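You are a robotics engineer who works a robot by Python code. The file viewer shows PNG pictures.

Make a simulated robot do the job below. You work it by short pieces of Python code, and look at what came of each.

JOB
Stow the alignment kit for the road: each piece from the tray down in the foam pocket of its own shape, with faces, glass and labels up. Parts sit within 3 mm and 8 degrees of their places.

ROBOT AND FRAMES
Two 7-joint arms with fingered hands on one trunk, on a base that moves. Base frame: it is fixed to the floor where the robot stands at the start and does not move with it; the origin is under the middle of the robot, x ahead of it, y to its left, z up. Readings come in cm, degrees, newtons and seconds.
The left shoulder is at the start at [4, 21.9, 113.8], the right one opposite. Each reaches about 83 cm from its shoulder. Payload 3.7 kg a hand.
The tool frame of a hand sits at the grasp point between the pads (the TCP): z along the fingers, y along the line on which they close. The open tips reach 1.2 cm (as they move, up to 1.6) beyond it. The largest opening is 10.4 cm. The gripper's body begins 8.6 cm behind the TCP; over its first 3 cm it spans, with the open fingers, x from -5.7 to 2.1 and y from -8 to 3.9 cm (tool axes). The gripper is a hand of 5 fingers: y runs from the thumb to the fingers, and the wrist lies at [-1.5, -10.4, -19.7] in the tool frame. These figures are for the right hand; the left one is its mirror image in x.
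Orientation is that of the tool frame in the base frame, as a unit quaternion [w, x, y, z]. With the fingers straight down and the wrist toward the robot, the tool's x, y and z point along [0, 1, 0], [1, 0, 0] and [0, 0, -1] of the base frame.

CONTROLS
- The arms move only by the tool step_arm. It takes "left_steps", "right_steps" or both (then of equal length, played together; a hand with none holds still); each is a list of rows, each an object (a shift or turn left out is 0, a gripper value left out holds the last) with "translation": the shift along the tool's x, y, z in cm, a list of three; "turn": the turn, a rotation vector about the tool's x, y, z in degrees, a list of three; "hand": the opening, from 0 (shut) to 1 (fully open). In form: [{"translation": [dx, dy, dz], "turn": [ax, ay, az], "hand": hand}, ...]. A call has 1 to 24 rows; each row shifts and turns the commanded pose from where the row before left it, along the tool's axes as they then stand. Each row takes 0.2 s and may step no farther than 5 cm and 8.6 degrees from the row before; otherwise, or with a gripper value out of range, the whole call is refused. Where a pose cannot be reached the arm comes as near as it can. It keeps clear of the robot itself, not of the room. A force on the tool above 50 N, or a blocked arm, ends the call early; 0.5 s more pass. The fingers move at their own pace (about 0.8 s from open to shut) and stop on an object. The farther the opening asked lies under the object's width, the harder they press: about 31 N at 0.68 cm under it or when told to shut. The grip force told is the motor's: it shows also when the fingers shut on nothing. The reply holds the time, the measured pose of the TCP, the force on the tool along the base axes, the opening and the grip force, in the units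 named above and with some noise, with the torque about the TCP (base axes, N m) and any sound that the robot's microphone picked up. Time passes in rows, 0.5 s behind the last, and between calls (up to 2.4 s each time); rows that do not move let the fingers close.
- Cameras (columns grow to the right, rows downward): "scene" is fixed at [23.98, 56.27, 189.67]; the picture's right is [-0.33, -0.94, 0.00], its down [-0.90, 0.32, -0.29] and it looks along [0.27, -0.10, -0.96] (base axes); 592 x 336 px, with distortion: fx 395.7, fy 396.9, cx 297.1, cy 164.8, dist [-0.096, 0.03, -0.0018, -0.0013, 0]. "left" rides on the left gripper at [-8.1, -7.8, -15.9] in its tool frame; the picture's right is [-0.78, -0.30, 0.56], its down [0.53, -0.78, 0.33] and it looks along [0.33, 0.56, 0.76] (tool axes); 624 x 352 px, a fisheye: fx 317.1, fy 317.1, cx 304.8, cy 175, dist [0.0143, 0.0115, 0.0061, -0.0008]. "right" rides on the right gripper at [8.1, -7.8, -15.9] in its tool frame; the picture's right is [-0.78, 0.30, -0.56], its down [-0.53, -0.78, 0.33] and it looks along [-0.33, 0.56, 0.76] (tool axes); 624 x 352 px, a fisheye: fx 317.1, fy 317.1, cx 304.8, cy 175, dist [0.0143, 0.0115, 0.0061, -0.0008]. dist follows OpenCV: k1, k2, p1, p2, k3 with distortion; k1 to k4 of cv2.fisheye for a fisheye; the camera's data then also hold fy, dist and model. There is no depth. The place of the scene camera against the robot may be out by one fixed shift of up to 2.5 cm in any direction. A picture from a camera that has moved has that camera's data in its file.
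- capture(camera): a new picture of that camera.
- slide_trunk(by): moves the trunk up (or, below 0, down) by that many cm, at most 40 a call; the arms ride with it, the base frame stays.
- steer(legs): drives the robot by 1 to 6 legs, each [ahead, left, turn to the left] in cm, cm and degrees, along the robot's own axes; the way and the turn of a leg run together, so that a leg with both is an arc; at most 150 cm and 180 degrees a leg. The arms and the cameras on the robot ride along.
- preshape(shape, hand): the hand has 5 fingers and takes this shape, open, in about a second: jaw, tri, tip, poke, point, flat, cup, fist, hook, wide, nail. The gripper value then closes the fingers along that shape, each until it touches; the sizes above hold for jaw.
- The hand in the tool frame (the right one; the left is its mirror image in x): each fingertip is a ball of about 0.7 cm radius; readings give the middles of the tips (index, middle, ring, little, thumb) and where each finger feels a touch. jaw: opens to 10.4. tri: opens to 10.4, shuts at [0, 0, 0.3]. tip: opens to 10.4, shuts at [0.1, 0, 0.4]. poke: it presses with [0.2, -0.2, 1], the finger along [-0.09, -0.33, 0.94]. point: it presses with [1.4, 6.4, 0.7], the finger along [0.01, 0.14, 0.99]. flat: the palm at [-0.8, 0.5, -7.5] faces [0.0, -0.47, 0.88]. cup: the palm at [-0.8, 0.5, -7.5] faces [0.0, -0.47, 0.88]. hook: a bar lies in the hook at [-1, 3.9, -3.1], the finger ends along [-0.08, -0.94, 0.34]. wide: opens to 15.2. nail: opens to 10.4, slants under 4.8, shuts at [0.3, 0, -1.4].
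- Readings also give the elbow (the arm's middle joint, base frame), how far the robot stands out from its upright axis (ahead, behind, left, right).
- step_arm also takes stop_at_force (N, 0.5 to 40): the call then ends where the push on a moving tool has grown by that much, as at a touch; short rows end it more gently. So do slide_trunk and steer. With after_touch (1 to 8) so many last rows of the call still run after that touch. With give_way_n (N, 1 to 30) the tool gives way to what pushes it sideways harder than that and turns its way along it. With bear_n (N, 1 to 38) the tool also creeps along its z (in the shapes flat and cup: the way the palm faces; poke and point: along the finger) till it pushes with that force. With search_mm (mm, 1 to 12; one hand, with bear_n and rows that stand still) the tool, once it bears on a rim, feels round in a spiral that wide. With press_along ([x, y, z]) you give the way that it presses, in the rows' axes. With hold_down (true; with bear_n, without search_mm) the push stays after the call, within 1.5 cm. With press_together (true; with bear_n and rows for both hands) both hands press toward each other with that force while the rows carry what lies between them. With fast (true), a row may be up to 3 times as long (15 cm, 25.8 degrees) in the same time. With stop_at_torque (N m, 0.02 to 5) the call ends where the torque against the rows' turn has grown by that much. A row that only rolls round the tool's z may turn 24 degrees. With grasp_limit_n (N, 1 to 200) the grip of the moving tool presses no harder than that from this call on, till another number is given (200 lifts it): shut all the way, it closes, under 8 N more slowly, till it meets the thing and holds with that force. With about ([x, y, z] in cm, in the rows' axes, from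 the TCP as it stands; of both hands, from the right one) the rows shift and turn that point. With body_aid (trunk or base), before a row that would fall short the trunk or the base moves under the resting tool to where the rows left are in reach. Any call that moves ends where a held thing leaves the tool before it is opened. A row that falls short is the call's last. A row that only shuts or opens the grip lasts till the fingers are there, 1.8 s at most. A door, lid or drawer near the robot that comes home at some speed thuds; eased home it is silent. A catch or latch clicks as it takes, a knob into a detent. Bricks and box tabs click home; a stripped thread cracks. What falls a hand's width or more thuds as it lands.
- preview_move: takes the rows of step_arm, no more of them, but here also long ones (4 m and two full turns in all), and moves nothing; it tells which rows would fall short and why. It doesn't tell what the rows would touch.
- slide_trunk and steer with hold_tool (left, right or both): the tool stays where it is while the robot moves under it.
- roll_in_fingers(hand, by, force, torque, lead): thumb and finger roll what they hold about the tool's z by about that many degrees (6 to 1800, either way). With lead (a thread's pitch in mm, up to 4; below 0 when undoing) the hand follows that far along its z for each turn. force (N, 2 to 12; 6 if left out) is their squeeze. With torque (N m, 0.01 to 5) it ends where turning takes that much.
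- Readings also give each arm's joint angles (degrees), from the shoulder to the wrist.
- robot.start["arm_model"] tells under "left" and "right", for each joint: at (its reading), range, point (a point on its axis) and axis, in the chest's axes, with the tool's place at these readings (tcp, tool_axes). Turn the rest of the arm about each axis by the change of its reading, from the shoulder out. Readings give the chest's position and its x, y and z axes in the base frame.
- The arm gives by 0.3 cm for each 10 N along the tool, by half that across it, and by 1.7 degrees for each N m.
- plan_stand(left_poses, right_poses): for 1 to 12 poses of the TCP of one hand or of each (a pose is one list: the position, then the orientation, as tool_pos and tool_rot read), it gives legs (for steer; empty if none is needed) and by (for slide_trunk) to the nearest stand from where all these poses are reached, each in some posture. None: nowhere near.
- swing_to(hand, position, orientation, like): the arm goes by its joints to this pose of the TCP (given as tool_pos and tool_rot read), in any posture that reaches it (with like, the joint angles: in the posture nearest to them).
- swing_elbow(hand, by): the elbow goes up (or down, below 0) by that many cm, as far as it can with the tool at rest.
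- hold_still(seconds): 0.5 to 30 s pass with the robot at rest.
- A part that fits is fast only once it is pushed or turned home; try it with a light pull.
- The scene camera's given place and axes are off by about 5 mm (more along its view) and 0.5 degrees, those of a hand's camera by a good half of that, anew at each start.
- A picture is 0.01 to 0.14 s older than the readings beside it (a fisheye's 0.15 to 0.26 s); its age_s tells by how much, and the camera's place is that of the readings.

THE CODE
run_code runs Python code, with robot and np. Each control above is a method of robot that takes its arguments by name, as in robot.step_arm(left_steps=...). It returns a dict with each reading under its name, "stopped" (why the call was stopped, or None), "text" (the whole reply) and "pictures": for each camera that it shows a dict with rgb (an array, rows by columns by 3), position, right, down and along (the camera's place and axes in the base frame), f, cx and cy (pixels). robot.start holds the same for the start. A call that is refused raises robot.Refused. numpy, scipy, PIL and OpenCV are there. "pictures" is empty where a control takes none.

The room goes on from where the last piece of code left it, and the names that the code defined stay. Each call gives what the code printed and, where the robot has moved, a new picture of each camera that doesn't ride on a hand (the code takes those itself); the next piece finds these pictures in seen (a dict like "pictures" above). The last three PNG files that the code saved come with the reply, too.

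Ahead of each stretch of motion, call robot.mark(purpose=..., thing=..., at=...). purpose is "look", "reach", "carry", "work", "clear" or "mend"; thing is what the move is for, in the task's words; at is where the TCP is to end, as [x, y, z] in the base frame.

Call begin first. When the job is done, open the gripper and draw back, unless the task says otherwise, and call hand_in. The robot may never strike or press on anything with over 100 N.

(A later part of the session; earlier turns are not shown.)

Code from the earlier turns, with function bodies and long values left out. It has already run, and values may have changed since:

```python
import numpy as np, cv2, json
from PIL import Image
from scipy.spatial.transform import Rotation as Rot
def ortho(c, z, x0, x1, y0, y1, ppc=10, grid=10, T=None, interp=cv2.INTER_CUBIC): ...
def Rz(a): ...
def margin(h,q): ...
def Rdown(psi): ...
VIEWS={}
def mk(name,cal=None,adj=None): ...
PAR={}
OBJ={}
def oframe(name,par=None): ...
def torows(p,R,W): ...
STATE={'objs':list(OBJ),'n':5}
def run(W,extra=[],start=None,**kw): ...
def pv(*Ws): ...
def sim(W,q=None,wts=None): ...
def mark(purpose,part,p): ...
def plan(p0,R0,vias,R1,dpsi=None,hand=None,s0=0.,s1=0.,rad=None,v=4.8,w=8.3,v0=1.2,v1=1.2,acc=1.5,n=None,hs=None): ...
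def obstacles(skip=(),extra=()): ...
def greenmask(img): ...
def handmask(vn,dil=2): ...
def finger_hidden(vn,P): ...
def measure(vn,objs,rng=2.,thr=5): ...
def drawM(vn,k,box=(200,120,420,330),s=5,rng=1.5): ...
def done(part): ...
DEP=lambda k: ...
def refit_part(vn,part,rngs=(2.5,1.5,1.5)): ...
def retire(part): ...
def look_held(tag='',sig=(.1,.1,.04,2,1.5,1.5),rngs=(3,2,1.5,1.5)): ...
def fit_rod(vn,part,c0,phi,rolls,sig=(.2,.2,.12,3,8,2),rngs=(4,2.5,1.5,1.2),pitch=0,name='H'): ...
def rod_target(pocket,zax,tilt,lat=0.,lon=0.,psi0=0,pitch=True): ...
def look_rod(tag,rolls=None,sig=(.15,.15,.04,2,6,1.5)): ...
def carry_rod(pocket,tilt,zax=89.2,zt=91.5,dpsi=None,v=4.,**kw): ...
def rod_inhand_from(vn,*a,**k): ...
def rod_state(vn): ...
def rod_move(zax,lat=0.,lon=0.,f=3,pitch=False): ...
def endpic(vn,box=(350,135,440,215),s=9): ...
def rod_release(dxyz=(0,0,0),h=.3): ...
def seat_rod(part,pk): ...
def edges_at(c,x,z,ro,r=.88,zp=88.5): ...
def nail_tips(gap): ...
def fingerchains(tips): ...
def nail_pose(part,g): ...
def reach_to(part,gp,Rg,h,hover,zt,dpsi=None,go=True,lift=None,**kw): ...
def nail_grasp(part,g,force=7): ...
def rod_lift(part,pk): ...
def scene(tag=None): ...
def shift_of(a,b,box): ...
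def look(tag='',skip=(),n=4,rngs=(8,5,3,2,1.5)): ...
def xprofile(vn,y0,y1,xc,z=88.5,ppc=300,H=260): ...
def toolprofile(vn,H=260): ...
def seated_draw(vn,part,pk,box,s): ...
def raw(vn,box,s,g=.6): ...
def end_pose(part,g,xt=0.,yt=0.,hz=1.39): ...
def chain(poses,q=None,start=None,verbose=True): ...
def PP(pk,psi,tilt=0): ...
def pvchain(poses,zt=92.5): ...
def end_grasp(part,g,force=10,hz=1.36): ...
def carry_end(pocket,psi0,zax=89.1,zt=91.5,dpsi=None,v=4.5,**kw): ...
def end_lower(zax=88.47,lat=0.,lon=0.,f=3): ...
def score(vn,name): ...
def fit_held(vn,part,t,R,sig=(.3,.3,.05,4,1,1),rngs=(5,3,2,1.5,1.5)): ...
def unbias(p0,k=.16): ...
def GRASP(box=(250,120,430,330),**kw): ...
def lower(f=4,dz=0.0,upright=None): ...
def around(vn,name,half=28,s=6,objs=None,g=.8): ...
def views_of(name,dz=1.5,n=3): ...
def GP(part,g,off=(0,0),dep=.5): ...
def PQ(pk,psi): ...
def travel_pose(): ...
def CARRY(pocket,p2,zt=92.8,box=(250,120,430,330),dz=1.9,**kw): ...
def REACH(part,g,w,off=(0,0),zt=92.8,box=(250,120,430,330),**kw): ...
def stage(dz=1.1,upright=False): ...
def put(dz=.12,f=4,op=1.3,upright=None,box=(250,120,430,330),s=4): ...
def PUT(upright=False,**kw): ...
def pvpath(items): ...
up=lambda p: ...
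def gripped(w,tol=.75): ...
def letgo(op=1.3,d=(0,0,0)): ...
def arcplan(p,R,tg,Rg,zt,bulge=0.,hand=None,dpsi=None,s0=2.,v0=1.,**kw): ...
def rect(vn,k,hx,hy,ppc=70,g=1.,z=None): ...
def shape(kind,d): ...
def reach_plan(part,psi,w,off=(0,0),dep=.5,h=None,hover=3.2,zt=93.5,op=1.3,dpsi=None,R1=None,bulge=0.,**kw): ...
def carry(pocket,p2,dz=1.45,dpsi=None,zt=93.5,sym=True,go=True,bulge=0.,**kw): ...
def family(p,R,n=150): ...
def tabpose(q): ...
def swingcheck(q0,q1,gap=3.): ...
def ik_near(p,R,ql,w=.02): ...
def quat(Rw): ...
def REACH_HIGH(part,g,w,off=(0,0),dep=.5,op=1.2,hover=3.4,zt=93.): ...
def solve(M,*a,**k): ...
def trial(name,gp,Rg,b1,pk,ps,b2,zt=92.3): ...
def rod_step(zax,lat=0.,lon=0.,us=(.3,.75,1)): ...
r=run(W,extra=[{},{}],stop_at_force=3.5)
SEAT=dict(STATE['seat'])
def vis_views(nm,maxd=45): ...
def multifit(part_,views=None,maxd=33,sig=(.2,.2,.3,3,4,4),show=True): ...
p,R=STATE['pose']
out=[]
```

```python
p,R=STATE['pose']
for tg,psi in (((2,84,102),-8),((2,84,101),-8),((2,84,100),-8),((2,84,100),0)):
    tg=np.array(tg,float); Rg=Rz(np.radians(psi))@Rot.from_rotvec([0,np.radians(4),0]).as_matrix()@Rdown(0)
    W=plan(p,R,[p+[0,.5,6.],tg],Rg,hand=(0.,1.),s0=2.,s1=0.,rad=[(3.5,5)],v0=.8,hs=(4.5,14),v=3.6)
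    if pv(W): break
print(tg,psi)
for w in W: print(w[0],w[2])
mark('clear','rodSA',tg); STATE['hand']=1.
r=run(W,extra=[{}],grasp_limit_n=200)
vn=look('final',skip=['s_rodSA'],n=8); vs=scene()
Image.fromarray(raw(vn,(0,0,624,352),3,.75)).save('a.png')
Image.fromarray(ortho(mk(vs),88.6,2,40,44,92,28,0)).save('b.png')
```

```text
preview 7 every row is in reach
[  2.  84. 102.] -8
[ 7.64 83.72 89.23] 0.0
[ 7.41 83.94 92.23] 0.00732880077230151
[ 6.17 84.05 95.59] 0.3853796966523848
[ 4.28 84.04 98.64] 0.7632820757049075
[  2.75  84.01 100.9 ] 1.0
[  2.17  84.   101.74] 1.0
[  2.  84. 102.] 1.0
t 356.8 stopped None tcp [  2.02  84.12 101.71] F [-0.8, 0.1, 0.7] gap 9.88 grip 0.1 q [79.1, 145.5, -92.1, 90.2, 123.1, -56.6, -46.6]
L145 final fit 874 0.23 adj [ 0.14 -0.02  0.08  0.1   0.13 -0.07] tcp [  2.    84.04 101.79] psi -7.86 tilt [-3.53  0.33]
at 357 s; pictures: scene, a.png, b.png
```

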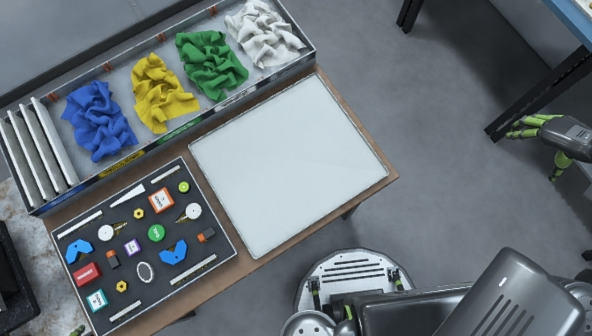

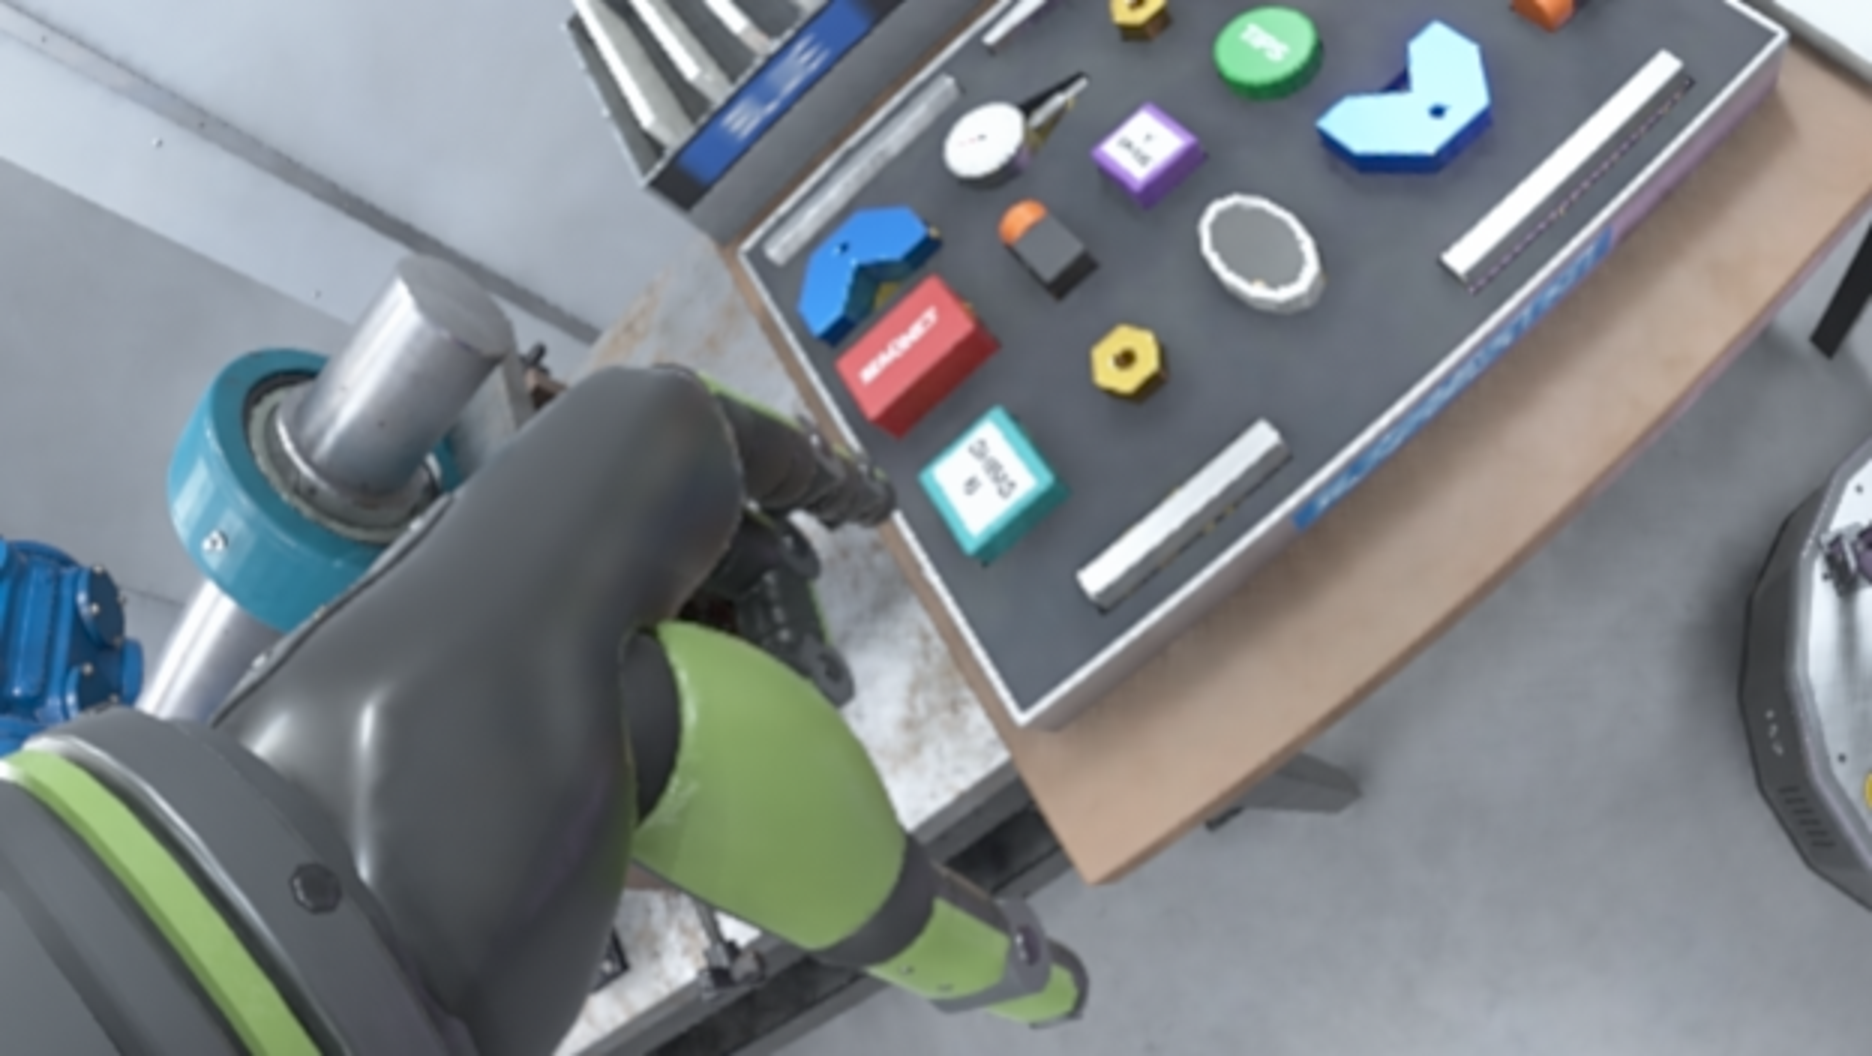

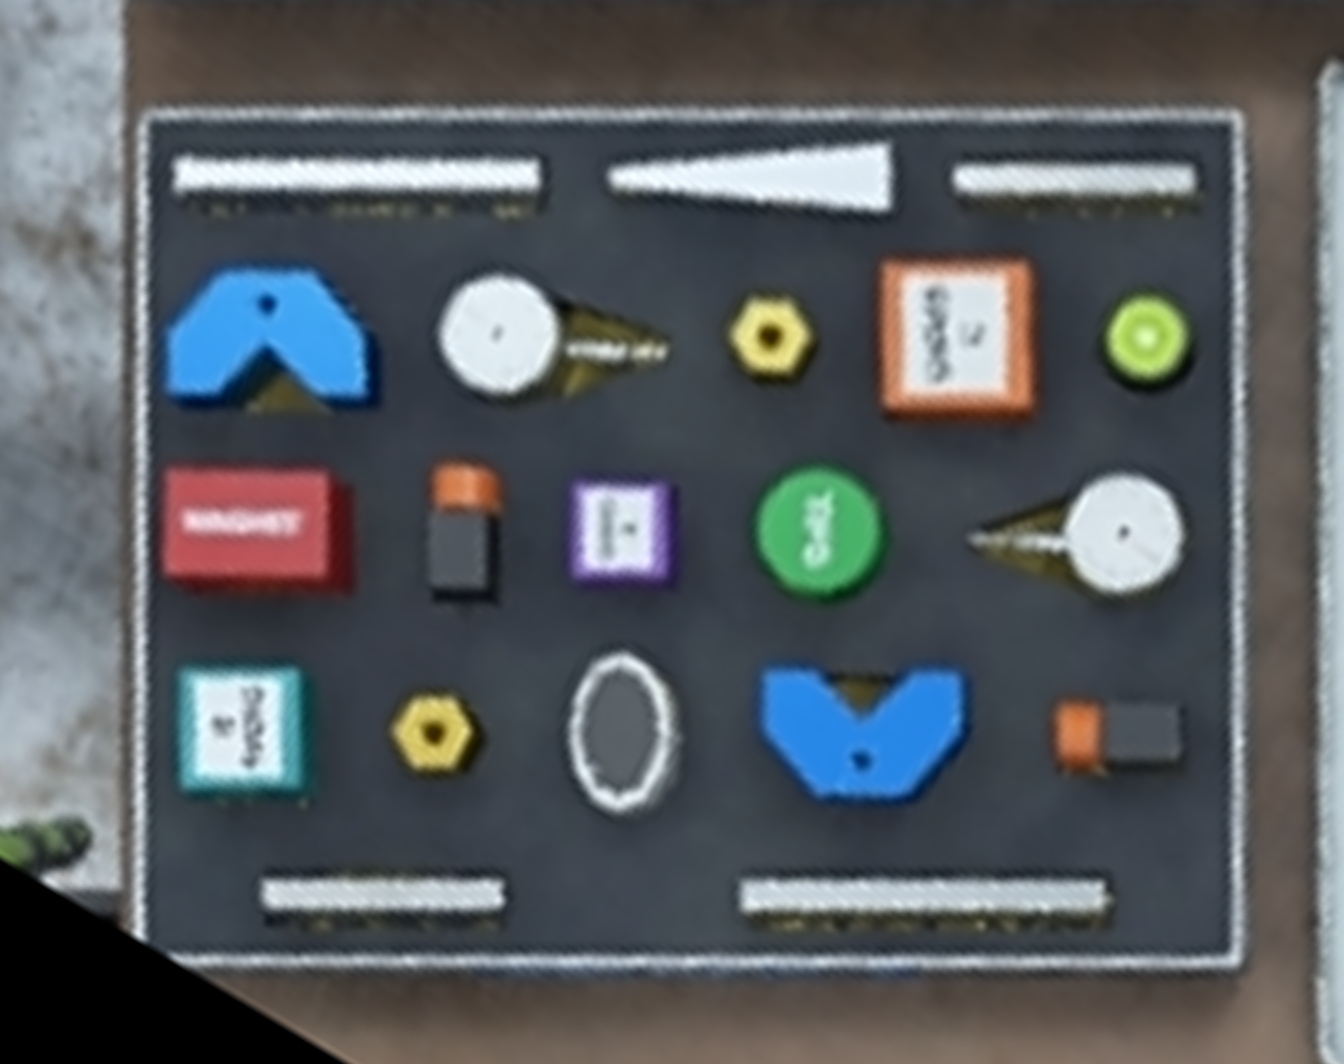

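```python
for v in ('L143','L144','L145'):
    if 's_rodSA' not in VIEWS[v]['objs']: VIEWS[v]['objs'].append('s_rodSA')
multifit('rodSA',views=['L143','L144','L145'])
multifit('rodSA',views=['L145'],sig=(.1,.1,.3,1.5,6,3))
print('final scene picture, in-plane only')
for part_ in SEAT:
    try: multifit(part_,views=[vs],sig=(.3,.3,.01,4,.1,.1))
    except Exception as e: print(part_,'ERR',repr(e))
tiles=[]
for part_,v in (('dialA','L116'),('dialB','L72'),('level','L101'),('mirror','L128'),('tape','L57'),('orange','L101'),('purple','L129'),('teal','L142'),('magnet','L96'),('wedge','L116')):
    c=mk(v); uv=c.proj((oframe('s_'+part_)[0]+[0,0,1.5])[None])[0]; h=50; b=(int(uv[0])-h,int(uv[1])-h,int(uv[0])+h,int(uv[1])+h); tiles.append(raw(v,b,3,.9))
Image.fromarray(np.vstack([np.hstack(tiles[:5]),np.hstack(tiles[5:])])).save('a.png')
s0=robot.start['pictures']['scene']['rgb']; s1=np.clip(VIEWS[vs]['img'],0,255).astype(np.uint8)
Image.fromarray(np.vstack([s0,s1])).resize((1184,1344),Image.BICUBIC).save('b.png')
```

```text
rodSA   Pshort2  nv  3 n   517 rms 0.17 off [ 0.01 -0.12  0.33] phi-pocket    -1.0 rx  -6.4 ry   3.0  sdz 0.04
rodSA   Pshort2  nv  1 n    76 rms 0.17 off [ 0.12 -0.12  0.33] phi-pocket    -0.3 rx -13.2 ry   0.1  sdz 0.13
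final scene picture, in-plane only
tape    Ptape    nv  1 n    24 rms 0.22 off [ 0.13  0.02 -0.00] phi-pocket    -0.3 rx  -0.0 ry   0.0  sdz 0.01
dialB   Pdial2   nv  1 n    58 rms 0.11 off [-0.00  0.06  0.00] phi-pocket    -2.5 rx  -0.0 ry   0.0  sdz 0.01
rodLB   Plong2   nv  1 n    42 rms 0.28 off [ 0.14  0.12  0.00] phi-pocket    -0.1 rx  -0.0 ry   0.0  sdz 0.01
rodLA   Plong1   nv  1 n    41 rms 0.13 off [ 0.09 -0.02  0.00] phi-pocket    -0.3 rx  -0.0 ry  -0.0  sdz 0.01
rodSB   Pshort1  nv  1 n    24 rms 0.12 off [-0.05  0.09  0.00] phi-pocket     0.2 rx  -0.0 ry  -0.0  sdz 0.01
dialA   Pdial1   nv  1 n    60 rms 0.08 off [ 0.11  0.06  0.00] phi-pocket    -3.0 rx   0.0 ry   0.0  sdz 0.01
orange  Porange  nv  1 n    43 rms 0.15 off [-0.01 -0.06 -0.00] phi-pocket     0.9 rx   0.0 ry   0.0  sdz 0.01
nutB    Phex1    nv  1 n    22 rms 0.17 off [ 0.00 -0.05  0.00] phi-pocket    -0.3 rx   0.0 ry   0.0  sdz 0.01
plugB   Pplug1   nv  1 n    24 rms 0.07 off [ 0.15 -0.07  0.00] phi-pocket    -0.3 rx   0.0 ry   0.0  sdz 0.01
teal    Pteal    nv  1 n    37 rms 0.27 off [ 0.14 -0.00  0.00] phi-pocket    90.1 rx   0.0 ry  -0.0  sdz 0.01
mirror  Pmirror  nv  1 n    24 rms 0.28 off [ 0.14  0.11  0.00] phi-pocket    -1.4 rx  -0.0 ry   0.0  sdz 0.01
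brB     Pbr2     nv  1 n    29 rms 0.08 off [ 0.02  0.05  0.00] phi-pocket    -0.6 rx   0.0 ry  -0.0  sdz 0.01
magnet  Pmagnet  nv  1 n    26 rms 0.07 off [ 0.06  0.03  0.00] phi-pocket    -0.8 rx  -0.0 ry  -0.0  sdz 0.01
wedge   Pwedge   nv  1 n    30 rms 0.13 off [-0.05 -0.10  0.00] phi-pocket    -0.0 rx  -0.0 ry  -0.0  sdz 0.01
plugA   Pplug2   nv  1 n    21 rms 0.08 off [ 0.06  0.01  0.00] phi-pocket    -0.4 rx   0.0 ry   0.0  sdz 0.01
brA     Pbr1     nv  1 n    35 rms 0.09 off [ 0.06 -0.01  0.00] phi-pocket    -0.7 rx  -0.0 ry  -0.0  sdz 0.01
nutA    Phex2    nv  1 n    21 rms 0.25 off [ 0.01  0.05  0.00] phi-pocket   119.6 rx   0.0 ry  -0.0  sdz 0.01
purple  Ppurple  nv  1 n    24 rms 0.47 off [ 0.05  0.02  0.00] phi-pocket    -0.8 rx   0.0 ry   0.0  sdz 0.01
rodSA   Pshort2  nv  1 n    28 rms 0.24 off [ 0.15 -0.10  0.00] phi-pocket    -0.1 rx  -0.0 ry  -0.0  sdz 0.01
level   Plevel   nv  1 n    48 rms 0.34 off [ 0.01 -0.00 -0.00] phi-pocket     0.0 rx  -0.0 ry   0.0  sdz 0.01
at 357 s; pictures: a.png, b.png
```

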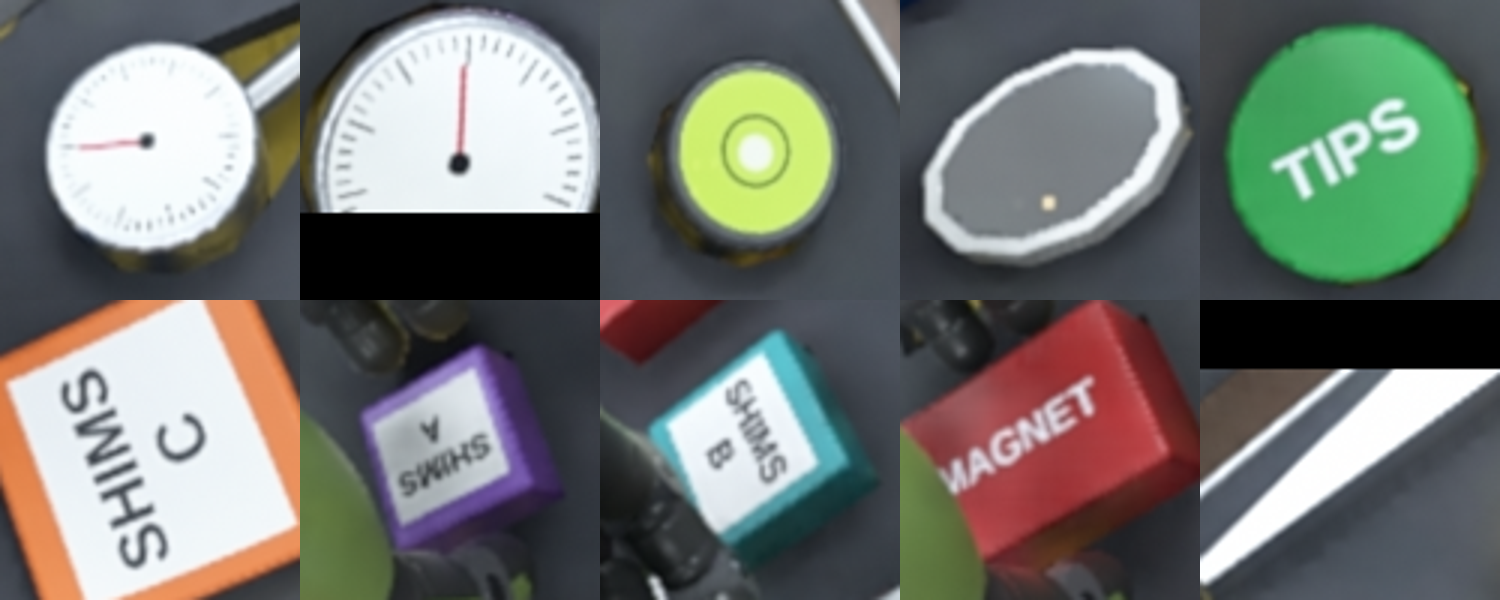

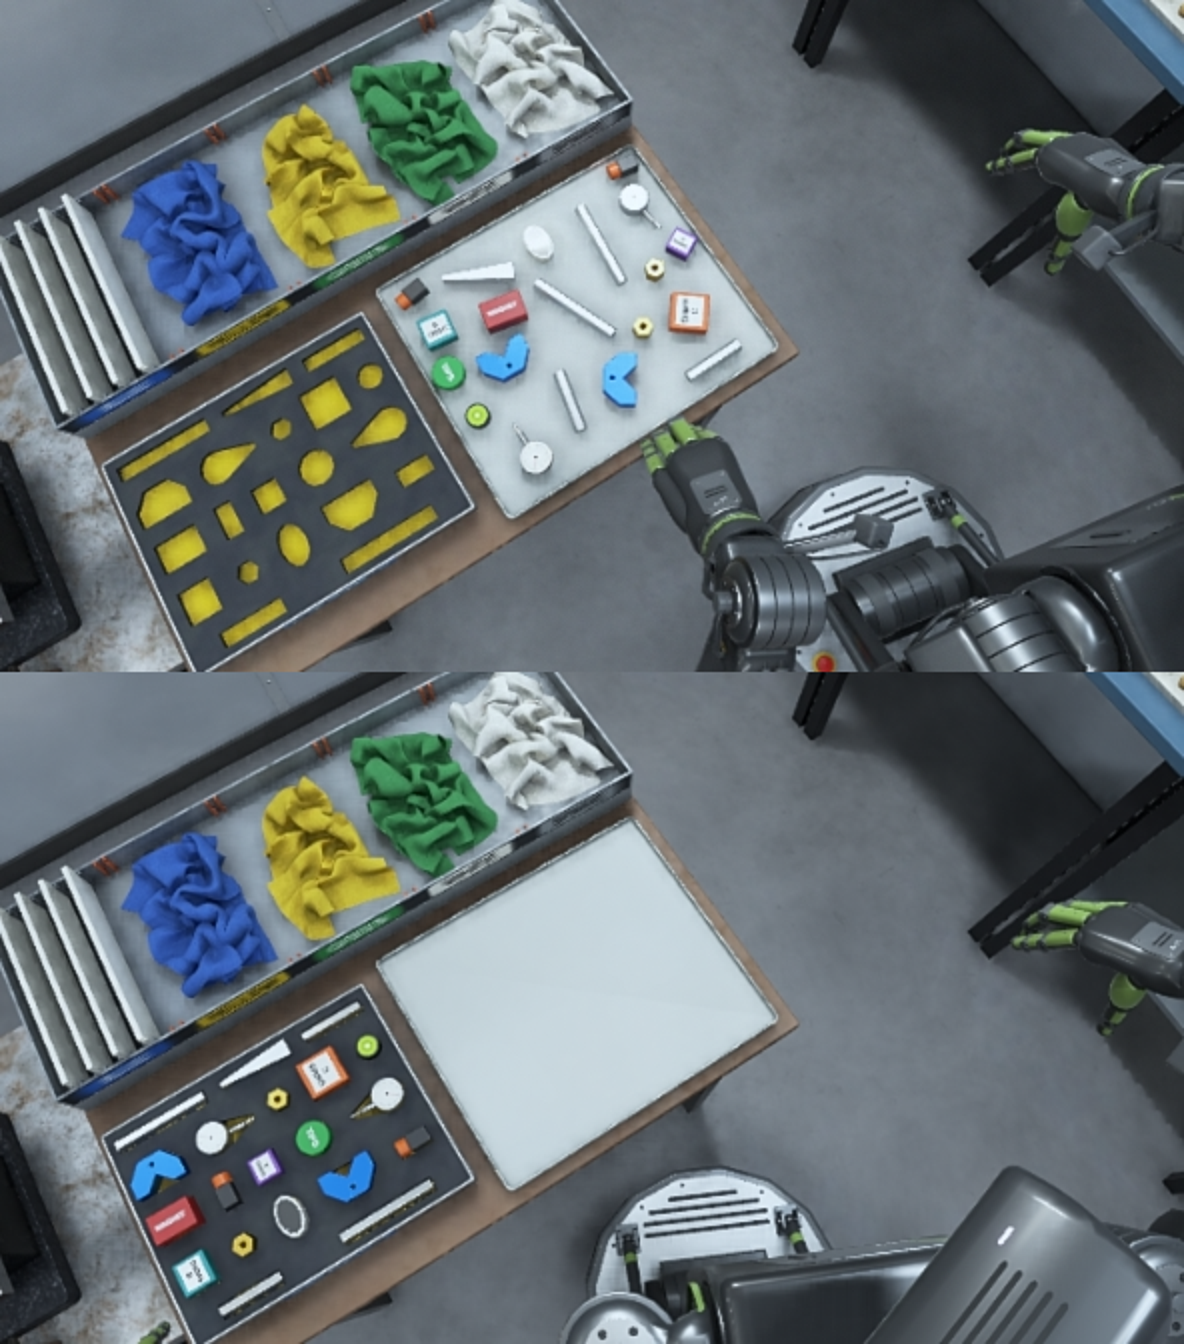

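```python
print({k:round(float(PAR[k]),3) for k in PAR if k.startswith(('rodL.','rodS.','Plong.','Pshort.'))})
for k in ('rodLA','rodLB','rodSA','rodSB','rodLB_old46'):
    print(k,OBJ[k]['m'],oframe(k)[0],oframe(k)[2]['phi'],vis_views(k,34))
```

```text
{'rodL.r': 0.918, 'rodL.l': 13.004, 'rodS.r': 0.911, 'rodS.l': 8.449, 'Plong.l': 13.154, 'Plong.w': 2.008, 'Pshort.l': 8.665, 'Pshort.w': 2.01}
rodLA {'x': 'rodLA.x', 'y': 'rodLA.y', 'phi': 'rodLA.phi', 'z': 'tray.z', 'r': 'rodL.r', 'l': 'rodL.l'} [27.67 14.73 85.51] -5.107639066691896 [('L28', 27.0), ('L31', 27.0), ('L35', 20.0), ('L36', 19.0)]
rodLB {'x': 'rodLB.x', 'y': 'rodLB.y', 'phi': 'rodLB.phi', 'z': 'tray.z', 'r': 'rodL.r', 'l': 'rodL.l'} [21.51 23.06 85.51] 24.515132355937464 [('L12', 31.0), ('L13', 31.0), ('L14', 29.0), ('L27', 23.0), ('L28', 20.0), ('L29', 19.0)]
rodSA {'x': 'rodSA.x', 'y': 'rodSA.y', 'phi': 'rodSA.phi', 'z': 'tray.z', 'r': 'rodS.r', 'l': 'rodS.l'} [ 7.01 10.59 85.51] 86.54447171386667 [('L24', 26.0), ('L26', 26.0), ('L27', 26.0), ('L28', 24.0), ('L31', 25.0), ('L42', 24.0), ('L43', 22.0), ('L53', 23.0), ('L54', 23.0), ('L55', 20.0), ('L59', 25.0), ('L60', 22.0), ('L124', 21.0), ('L125', 18.0), ('L132', 19.0)]
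rodSB {'x': 'rodSB.x', 'y': 'rodSB.y', 'phi': 'rodSB.phi', 'z': 'tray.z', 'r': 'rodS.r', 'l': 'rodS.l'} [10.99 30.2  85.51] -11.341062446397578 [('L5', 23.0), ('L6', 19.0), ('L7', 19.0), ('L12', 25.0), ('L13', 25.0), ('L14', 22.0), ('L15', 22.0), ('L19', 28.0), ('L42', 23.0)]
rodLB_old46 {'x': 'rodLB_old46.x', 'y': 'rodLB_old46.y', 'phi': 'rodLB_old46.phi', 'z': 'tray.z', 'r': 'rodL.r', 'l': 'rodL.l'} [21.65 22.88 85.51] 22.59393340933314 [('L5', 30.0), ('L15', 29.0), ('L24', 23.0)]
at 357 s; pictures: none, as the robot has not moved
```

```python
def xprof(v,t,phi,a0,a1,ds=.01,smax=1.7):
    c=mk(v); a=np.array([np.cos(np.radians(phi)),np.sin(np.radians(phi)),0]); n=np.array([a[1],-a[0],0])
    d=t-c.pos; 
    if d@n<0: n=-n
    cam=np.array([-(d@n),-d[2]]); D=np.linalg.norm(cam); w=-cam/D; e=np.array([-w[1],w[0]])  # e: across the line of sight, + away from camera
    ss=np.arange(-smax,smax,ds); aa=np.linspace(a0,a1,120); S,A=np.meshgrid(ss,aa)
    P=t+A[...,None]*a+(S*e[0])[...,None]*n+(S*e[1])[...,None]*np.array([0,0,1.]); uv=c.proj(P).astype(np.float32)
    im=cv2.remap(c.img.astype(np.float32),uv[...,0],uv[...,1],cv2.INTER_CUBIC)
    ok=(uv[...,0]>2)&(uv[...,0]<c.img.shape[1]-3)&(uv[...,1]>2)&(uv[...,1]<c.img.shape[0]-3)
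    mk_=VIEWS[v].get('mask'); hid=mk_[np.clip(uv[...,1].astype(int),0,mk_.shape[0]-1),np.clip(uv[...,0].astype(int),0,mk_.shape[1]-1)]
    rows=(ok&~hid).all(1)
    def sof(q): q=np.array(q,float)-cam; return D*(q@e)/(q@w)
    return dict(ss=ss,im=im,rows=rows,sof=sof,alpha=np.degrees(np.arctan2(-cam[0],cam[1])),D=D,n=n,aa=aa)
def xplot(v,t,phi,half,seated,label,Wd=680,Hh=170):
    X=xprof(v,t,phi,-half,half); im=X['im']; rows=X['rows']
    top=np.clip((np.maximum(im,0)/255)**.6*255,0,255).astype(np.uint8); top[~rows]//=3
    top=cv2.resize(top,(Wd,90),interpolation=cv2.INTER_CUBIC); pl=np.full((Hh-60,Wd,3),255,np.uint8); r_=.915
    px=lambda s:int(round((s+1.7)/3.4*Wd))
    for k,ang in enumerate((180,120,60,0)):
        s=X['sof']((r_*np.cos(np.radians(ang)),r_*np.sin(np.radians(ang)))); cv2.line(pl,(px(s),0),(px(s),Hh),(255,0,255),1); cv2.line(top,(px(s),80),(px(s),90),(255,0,255),1)
    if seated:
        for sx in(-1.005,1.005):
            s=X['sof']((sx,PAR['foam.z']+PAR['foam.h']-t[2])); cv2.line(pl,(px(s),0),(px(s),Hh),(0,160,0),1); cv2.line(top,(px(s),80),(px(s),90),(0,255,0),1)
    if rows.sum()>5:
        pr=(np.maximum(im[rows].mean(0),0)/255)**.6
        for ch,col in((0,(200,0,0)),(2,(0,0,200))):
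            cv2.polylines(pl,[np.c_[[px(s) for s in X['ss']],(Hh-62)*(1-pr[:,ch])+1].astype(np.int32)],False,col,1,cv2.LINE_AA)
    cv2.putText(pl,'%s %s a%.0f D%.0f n%+.0f'%(label,v,X['alpha'],X['D'],X['n'][0]),(4,14),0,.45,(0,0,0),1)
    return np.vstack([top,pl])
def ax(k):
    t,_,d=oframe(k); return np.r_[t[:2],PAR['tray.z']+.79],d['phi']
T=[]
for k,v in(('rodSA','L53'),('rodSA','L55'),('rodSA','L125'),('rodSA','L60'),('rodSB','L6'),('rodLA','L36')):
    t,ph=ax(k); T.append(xplot(v,t,ph,3.8,False,k+' tray'))
Sx=[]
for k,pk_,v in(('rodSA','Pshort2','L144'),('rodSA','Pshort2','L145'),('rodLB','Plong2','L145'),('rodLB','Plong2','L90'),('rodSB','Pshort1','L101'),('rodLA','Plong1','L116')):
    t=oframe(pk_)[0]+[0,0,.79]; Sx.append(xplot(v,t,90,3.8 if 'S' in k else 6,True,k+' seat'))
Image.fromarray(np.hstack([np.vstack(T),np.vstack(Sx)])).save('a.png')
```

```text
at 357 s; pictures: a.png
```

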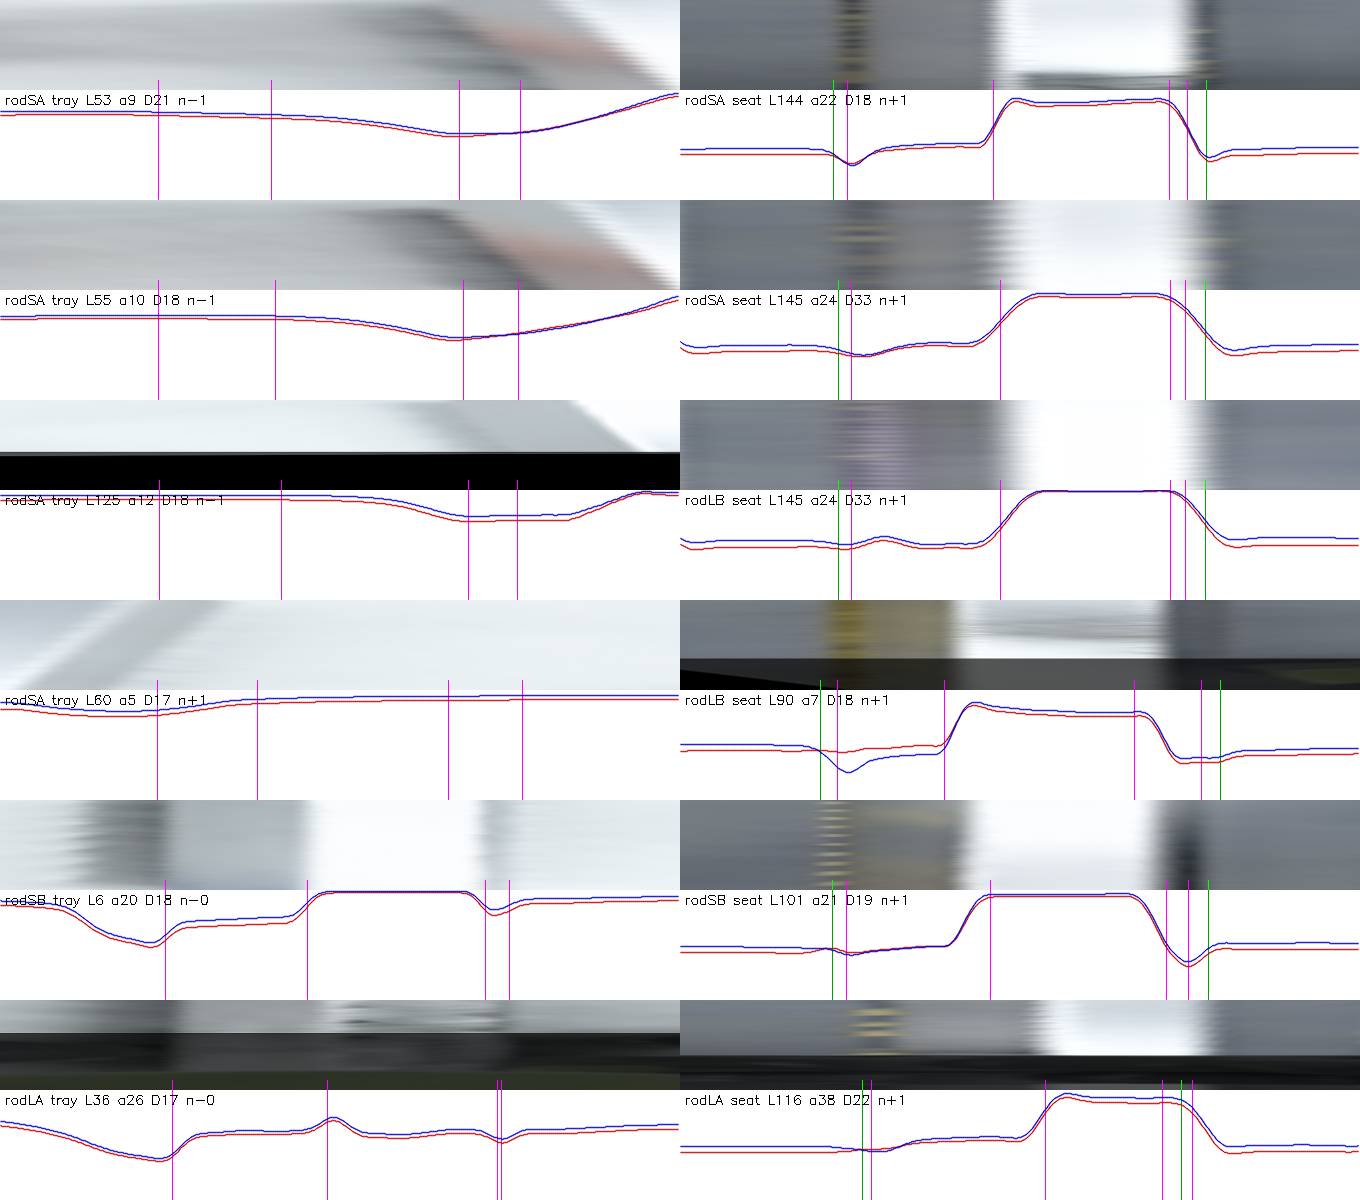

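```python
def allplots(k,pk_,half,maxn=14,maxd=48):
    t=oframe(pk_)[0]+[0,0,.79]; L=[]
    for v,d in vis_views('s_'+k,maxd)+([('L145',0)] if 'L145' not in [a for a,b in vis_views('s_'+k,maxd)] else []):
        X=xprof(v,t,90,-half,half)
        if X['rows'].sum()>25: L.append((X['alpha']*X['n'][0],X['D'],v,int(X['rows'].sum())))
    L.sort(); return L
for k,pk_,half in(('rodLA','Plong1',6),('rodSB','Pshort1',3.8),('rodLB','Plong2',6)):
    print(k,[(round(a),round(D),v,n) for a,D,v,n in allplots(k,pk_,half)])
t=oframe('Plong1')[0]+[0,0,.79]; L=allplots('rodLA','Plong1',6)
sel=[L[i][2] for i in np.unique(np.round(np.linspace(0,len(L)-1,11)).astype(int))]+[vs]
T=[xplot(v,t,90,6,True,'rodLA') for v in sel]
if len(T)%2: T.append(T[0]*0)
h=len(T)//2; Image.fromarray(np.hstack([np.vstack(T[:h]),np.vstack(T[h:])])).save('a.png')
```

```text
rodLA [(12, 18, 'L41', 56), (34, 24, 'L114', 75), (36, 23, 'L115', 74), (37, 22, 'L117', 72), (38, 22, 'L116', 74), (46, 28, 'L93', 116), (47, 28, 'L94', 112), (49, 27, 'L95', 112), (49, 27, 'L96', 105), (52, 50, 'L145', 120), (55, 34, 'L73', 120), (56, 33, 'L74', 115), (57, 33, 'L75', 102), (58, 32, 'L78', 102), (58, 33, 'L77', 100), (58, 33, 'L76', 100), (60, 36, 'L136', 73)]
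rodSB [(18, 22, 'L103', 120), (19, 20, 'L99', 120), (19, 27, 'L104', 120), (20, 23, 'L47', 106), (20, 20, 'L100', 120), (21, 19, 'L101', 120), (21, 19, 'L102', 120), (23, 20, 'L46', 64), (35, 23, 'L50', 66), (36, 22, 'L52', 47), (36, 22, 'L51', 51), (38, 23, 'L61', 120), (38, 23, 'L62', 120), (40, 23, 'L64', 120), (40, 23, 'L63', 120), (51, 28, 'L70', 55), (51, 28, 'L69', 55), (55, 33, 'L108', 120), (55, 34, 'L87', 89), (56, 33, 'L109', 120), (56, 33, 'L88', 78), (57, 33, 'L110', 120), (57, 33, 'L111', 120), (58, 33, 'L89', 63), (58, 33, 'L90', 61), (58, 36, 'L120', 120), (59, 36, 'L121', 120), (60, 36, 'L123', 120), (61, 36, 'L122', 120)]
rodLB [(-33, 21, 'L58', 65), (-33, 21, 'L57', 66), (-33, 23, 'L56', 69), (-14, 19, 'L128', 94), (-14, 18, 'L129', 91), (-14, 20, 'L126', 114), (-14, 19, 'L127', 105), (-13, 20, 'L67', 68), (5, 19, 'L87', 92), (6, 18, 'L88', 91), (6, 19, 'L81', 120), (7, 18, 'L82', 120), (7, 18, 'L89', 84), (7, 18, 'L90', 78), (7, 18, 'L83', 120), (7, 18, 'L84', 120), (12, 18, 'L137', 70), (12, 18, 'L139', 68), (12, 18, 'L138', 68), (13, 18, 'L141', 71), (13, 18, 'L140', 71), (13, 18, 'L34', 59), (15, 20, 'L120', 96), (15, 19, 'L121', 88), (16, 18, 'L123', 75), (16, 18, 'L122', 75), (17, 18, 'L136', 72), (24, 33, 'L145', 120)]
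at 357 s; pictures: a.png
```

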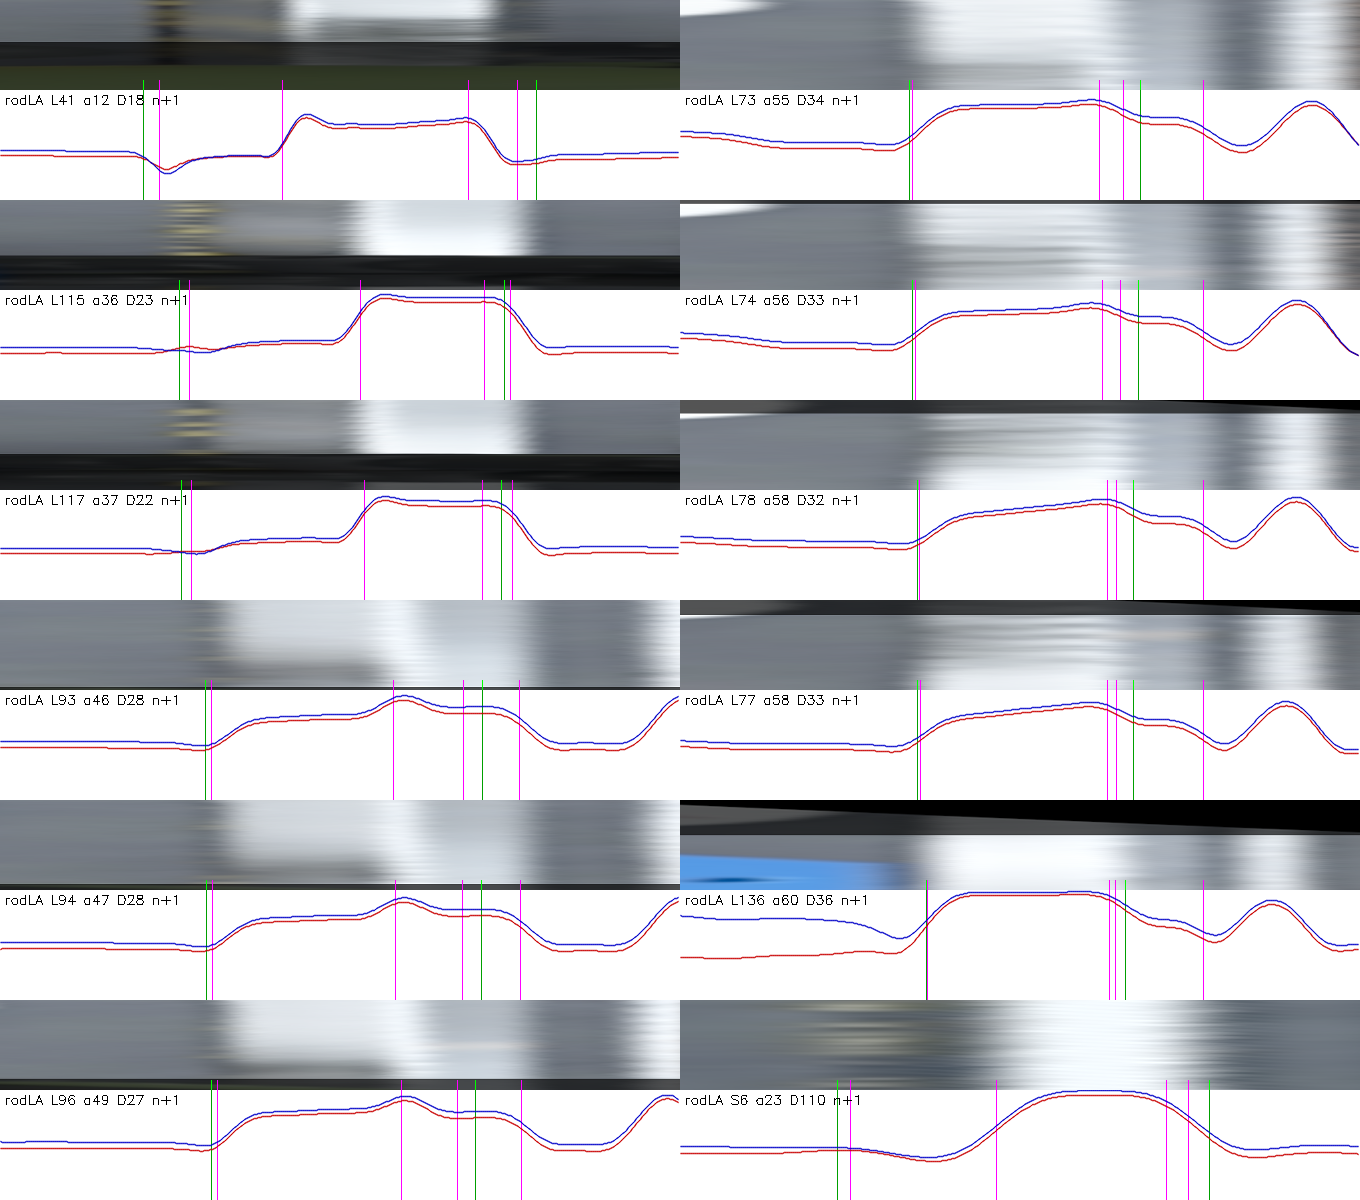

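```python
T=[]
for k,pk_,half,v in(('rodSB','Pshort1',3.8,'L62'),('rodSB','Pshort1',3.8,'L69'),('rodSB','Pshort1',3.8,'L109'),('rodLB','Plong2',6,'L57'),('rodLB','Plong2',6,'L128'),('rodLB','Plong2',6,'L136'),
                    ('rodLB','Plong2',6,vs),('rodSA','Pshort2',3.8,vs),('rodLB','Plong2',6,'L145'),('rodSA','Pshort2',3.8,'L145'),('rodLB','Plong2',6,'L141'),('rodSA','Pshort2',3.8,'L144')):
    T.append(xplot(v,oframe(pk_)[0]+[0,0,.79],90,half,True,k))
Image.fromarray(np.hstack([np.vstack(T[:6]),np.vstack(T[6:])])).save('a.png')
# ends of the last rod's top face, in three views
def yprof(v,pk_,z,x,half):
    c=mk(v); t=oframe(pk_)[0]; ys=np.arange(-half-1.2,half+1.2,.01); X,Y=np.meshgrid(np.linspace(-.25,.25,15)+t[0]+x,ys+t[1]); uv=c.proj(np.stack([X,Y,np.full_like(X,z)],-1)).astype(np.float32)
    g=cv2.remap(c.img.astype(np.float32),uv[...,0],uv[...,1],cv2.INTER_CUBIC).mean((1,2)); d=np.gradient(cv2.GaussianBlur(g[:,None],(1,0),0,sigmaY=3)[:,0])
    a=ys<-half+.7; b=ys>half-.7; return ys[a][d[a].argmax()],ys[b][d[b].argmin()]
for k,pk_,half,vv in(('rodSA','Pshort2',4.22,('L144','L145',vs)),('rodLB','Plong2',6.5,('L145',vs)),('rodSB','Pshort1',4.22,('L101','L100','L103',vs))):
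    for v in vv:
        a,b=yprof(v,pk_,88.6,.05,half); cp=mk(v).pos; t=oframe(pk_)[0]
        print(k,v,'ends %.2f %.2f len %.2f'%(a,b,b-a),'tan %.2f %.2f'%((t[1]-half-cp[1])/(cp[2]-88.6),(t[1]+half-cp[1])/(cp[2]-88.6)))
```

```text
rodSA L144 ends -4.34 4.12 len 8.46 tan -0.08 0.45
rodSA L145 ends -4.37 4.14 len 8.51 tan -0.10 0.19
rodSA S6 ends -4.37 4.16 len 8.53 tan 0.35 0.43
rodLB L145 ends -6.45 6.56 len 13.01 tan -0.83 -0.39
rodLB S6 ends -6.34 6.61 len 12.95 tan 0.13 0.26
rodSB L101 ends -4.08 4.31 len 8.39 tan -0.38 0.13
rodSB L100 ends -4.13 4.31 len 8.44 tan -0.36 0.12
rodSB L103 ends -4.14 4.30 len 8.44 tan -0.28 0.14
rodSB S6 ends -4.17 4.37 len 8.54 tan 0.10 0.19
at 357 s; pictures: a.png
```

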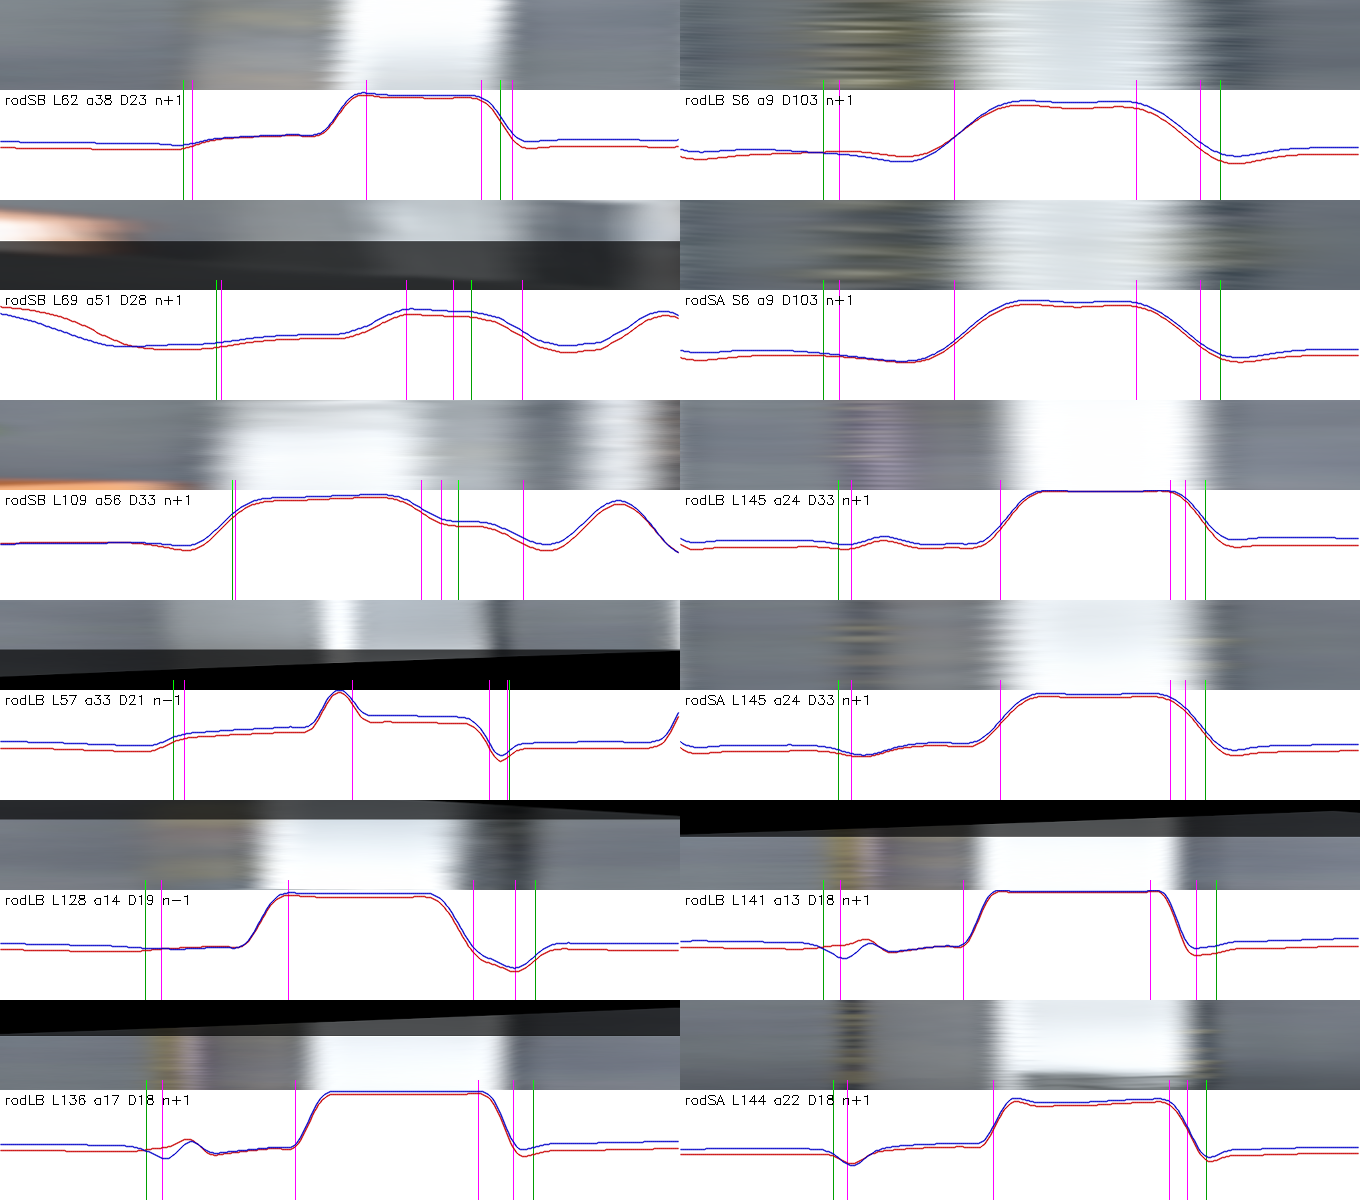

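Request:
hand_in()

```text
Handed in.
```

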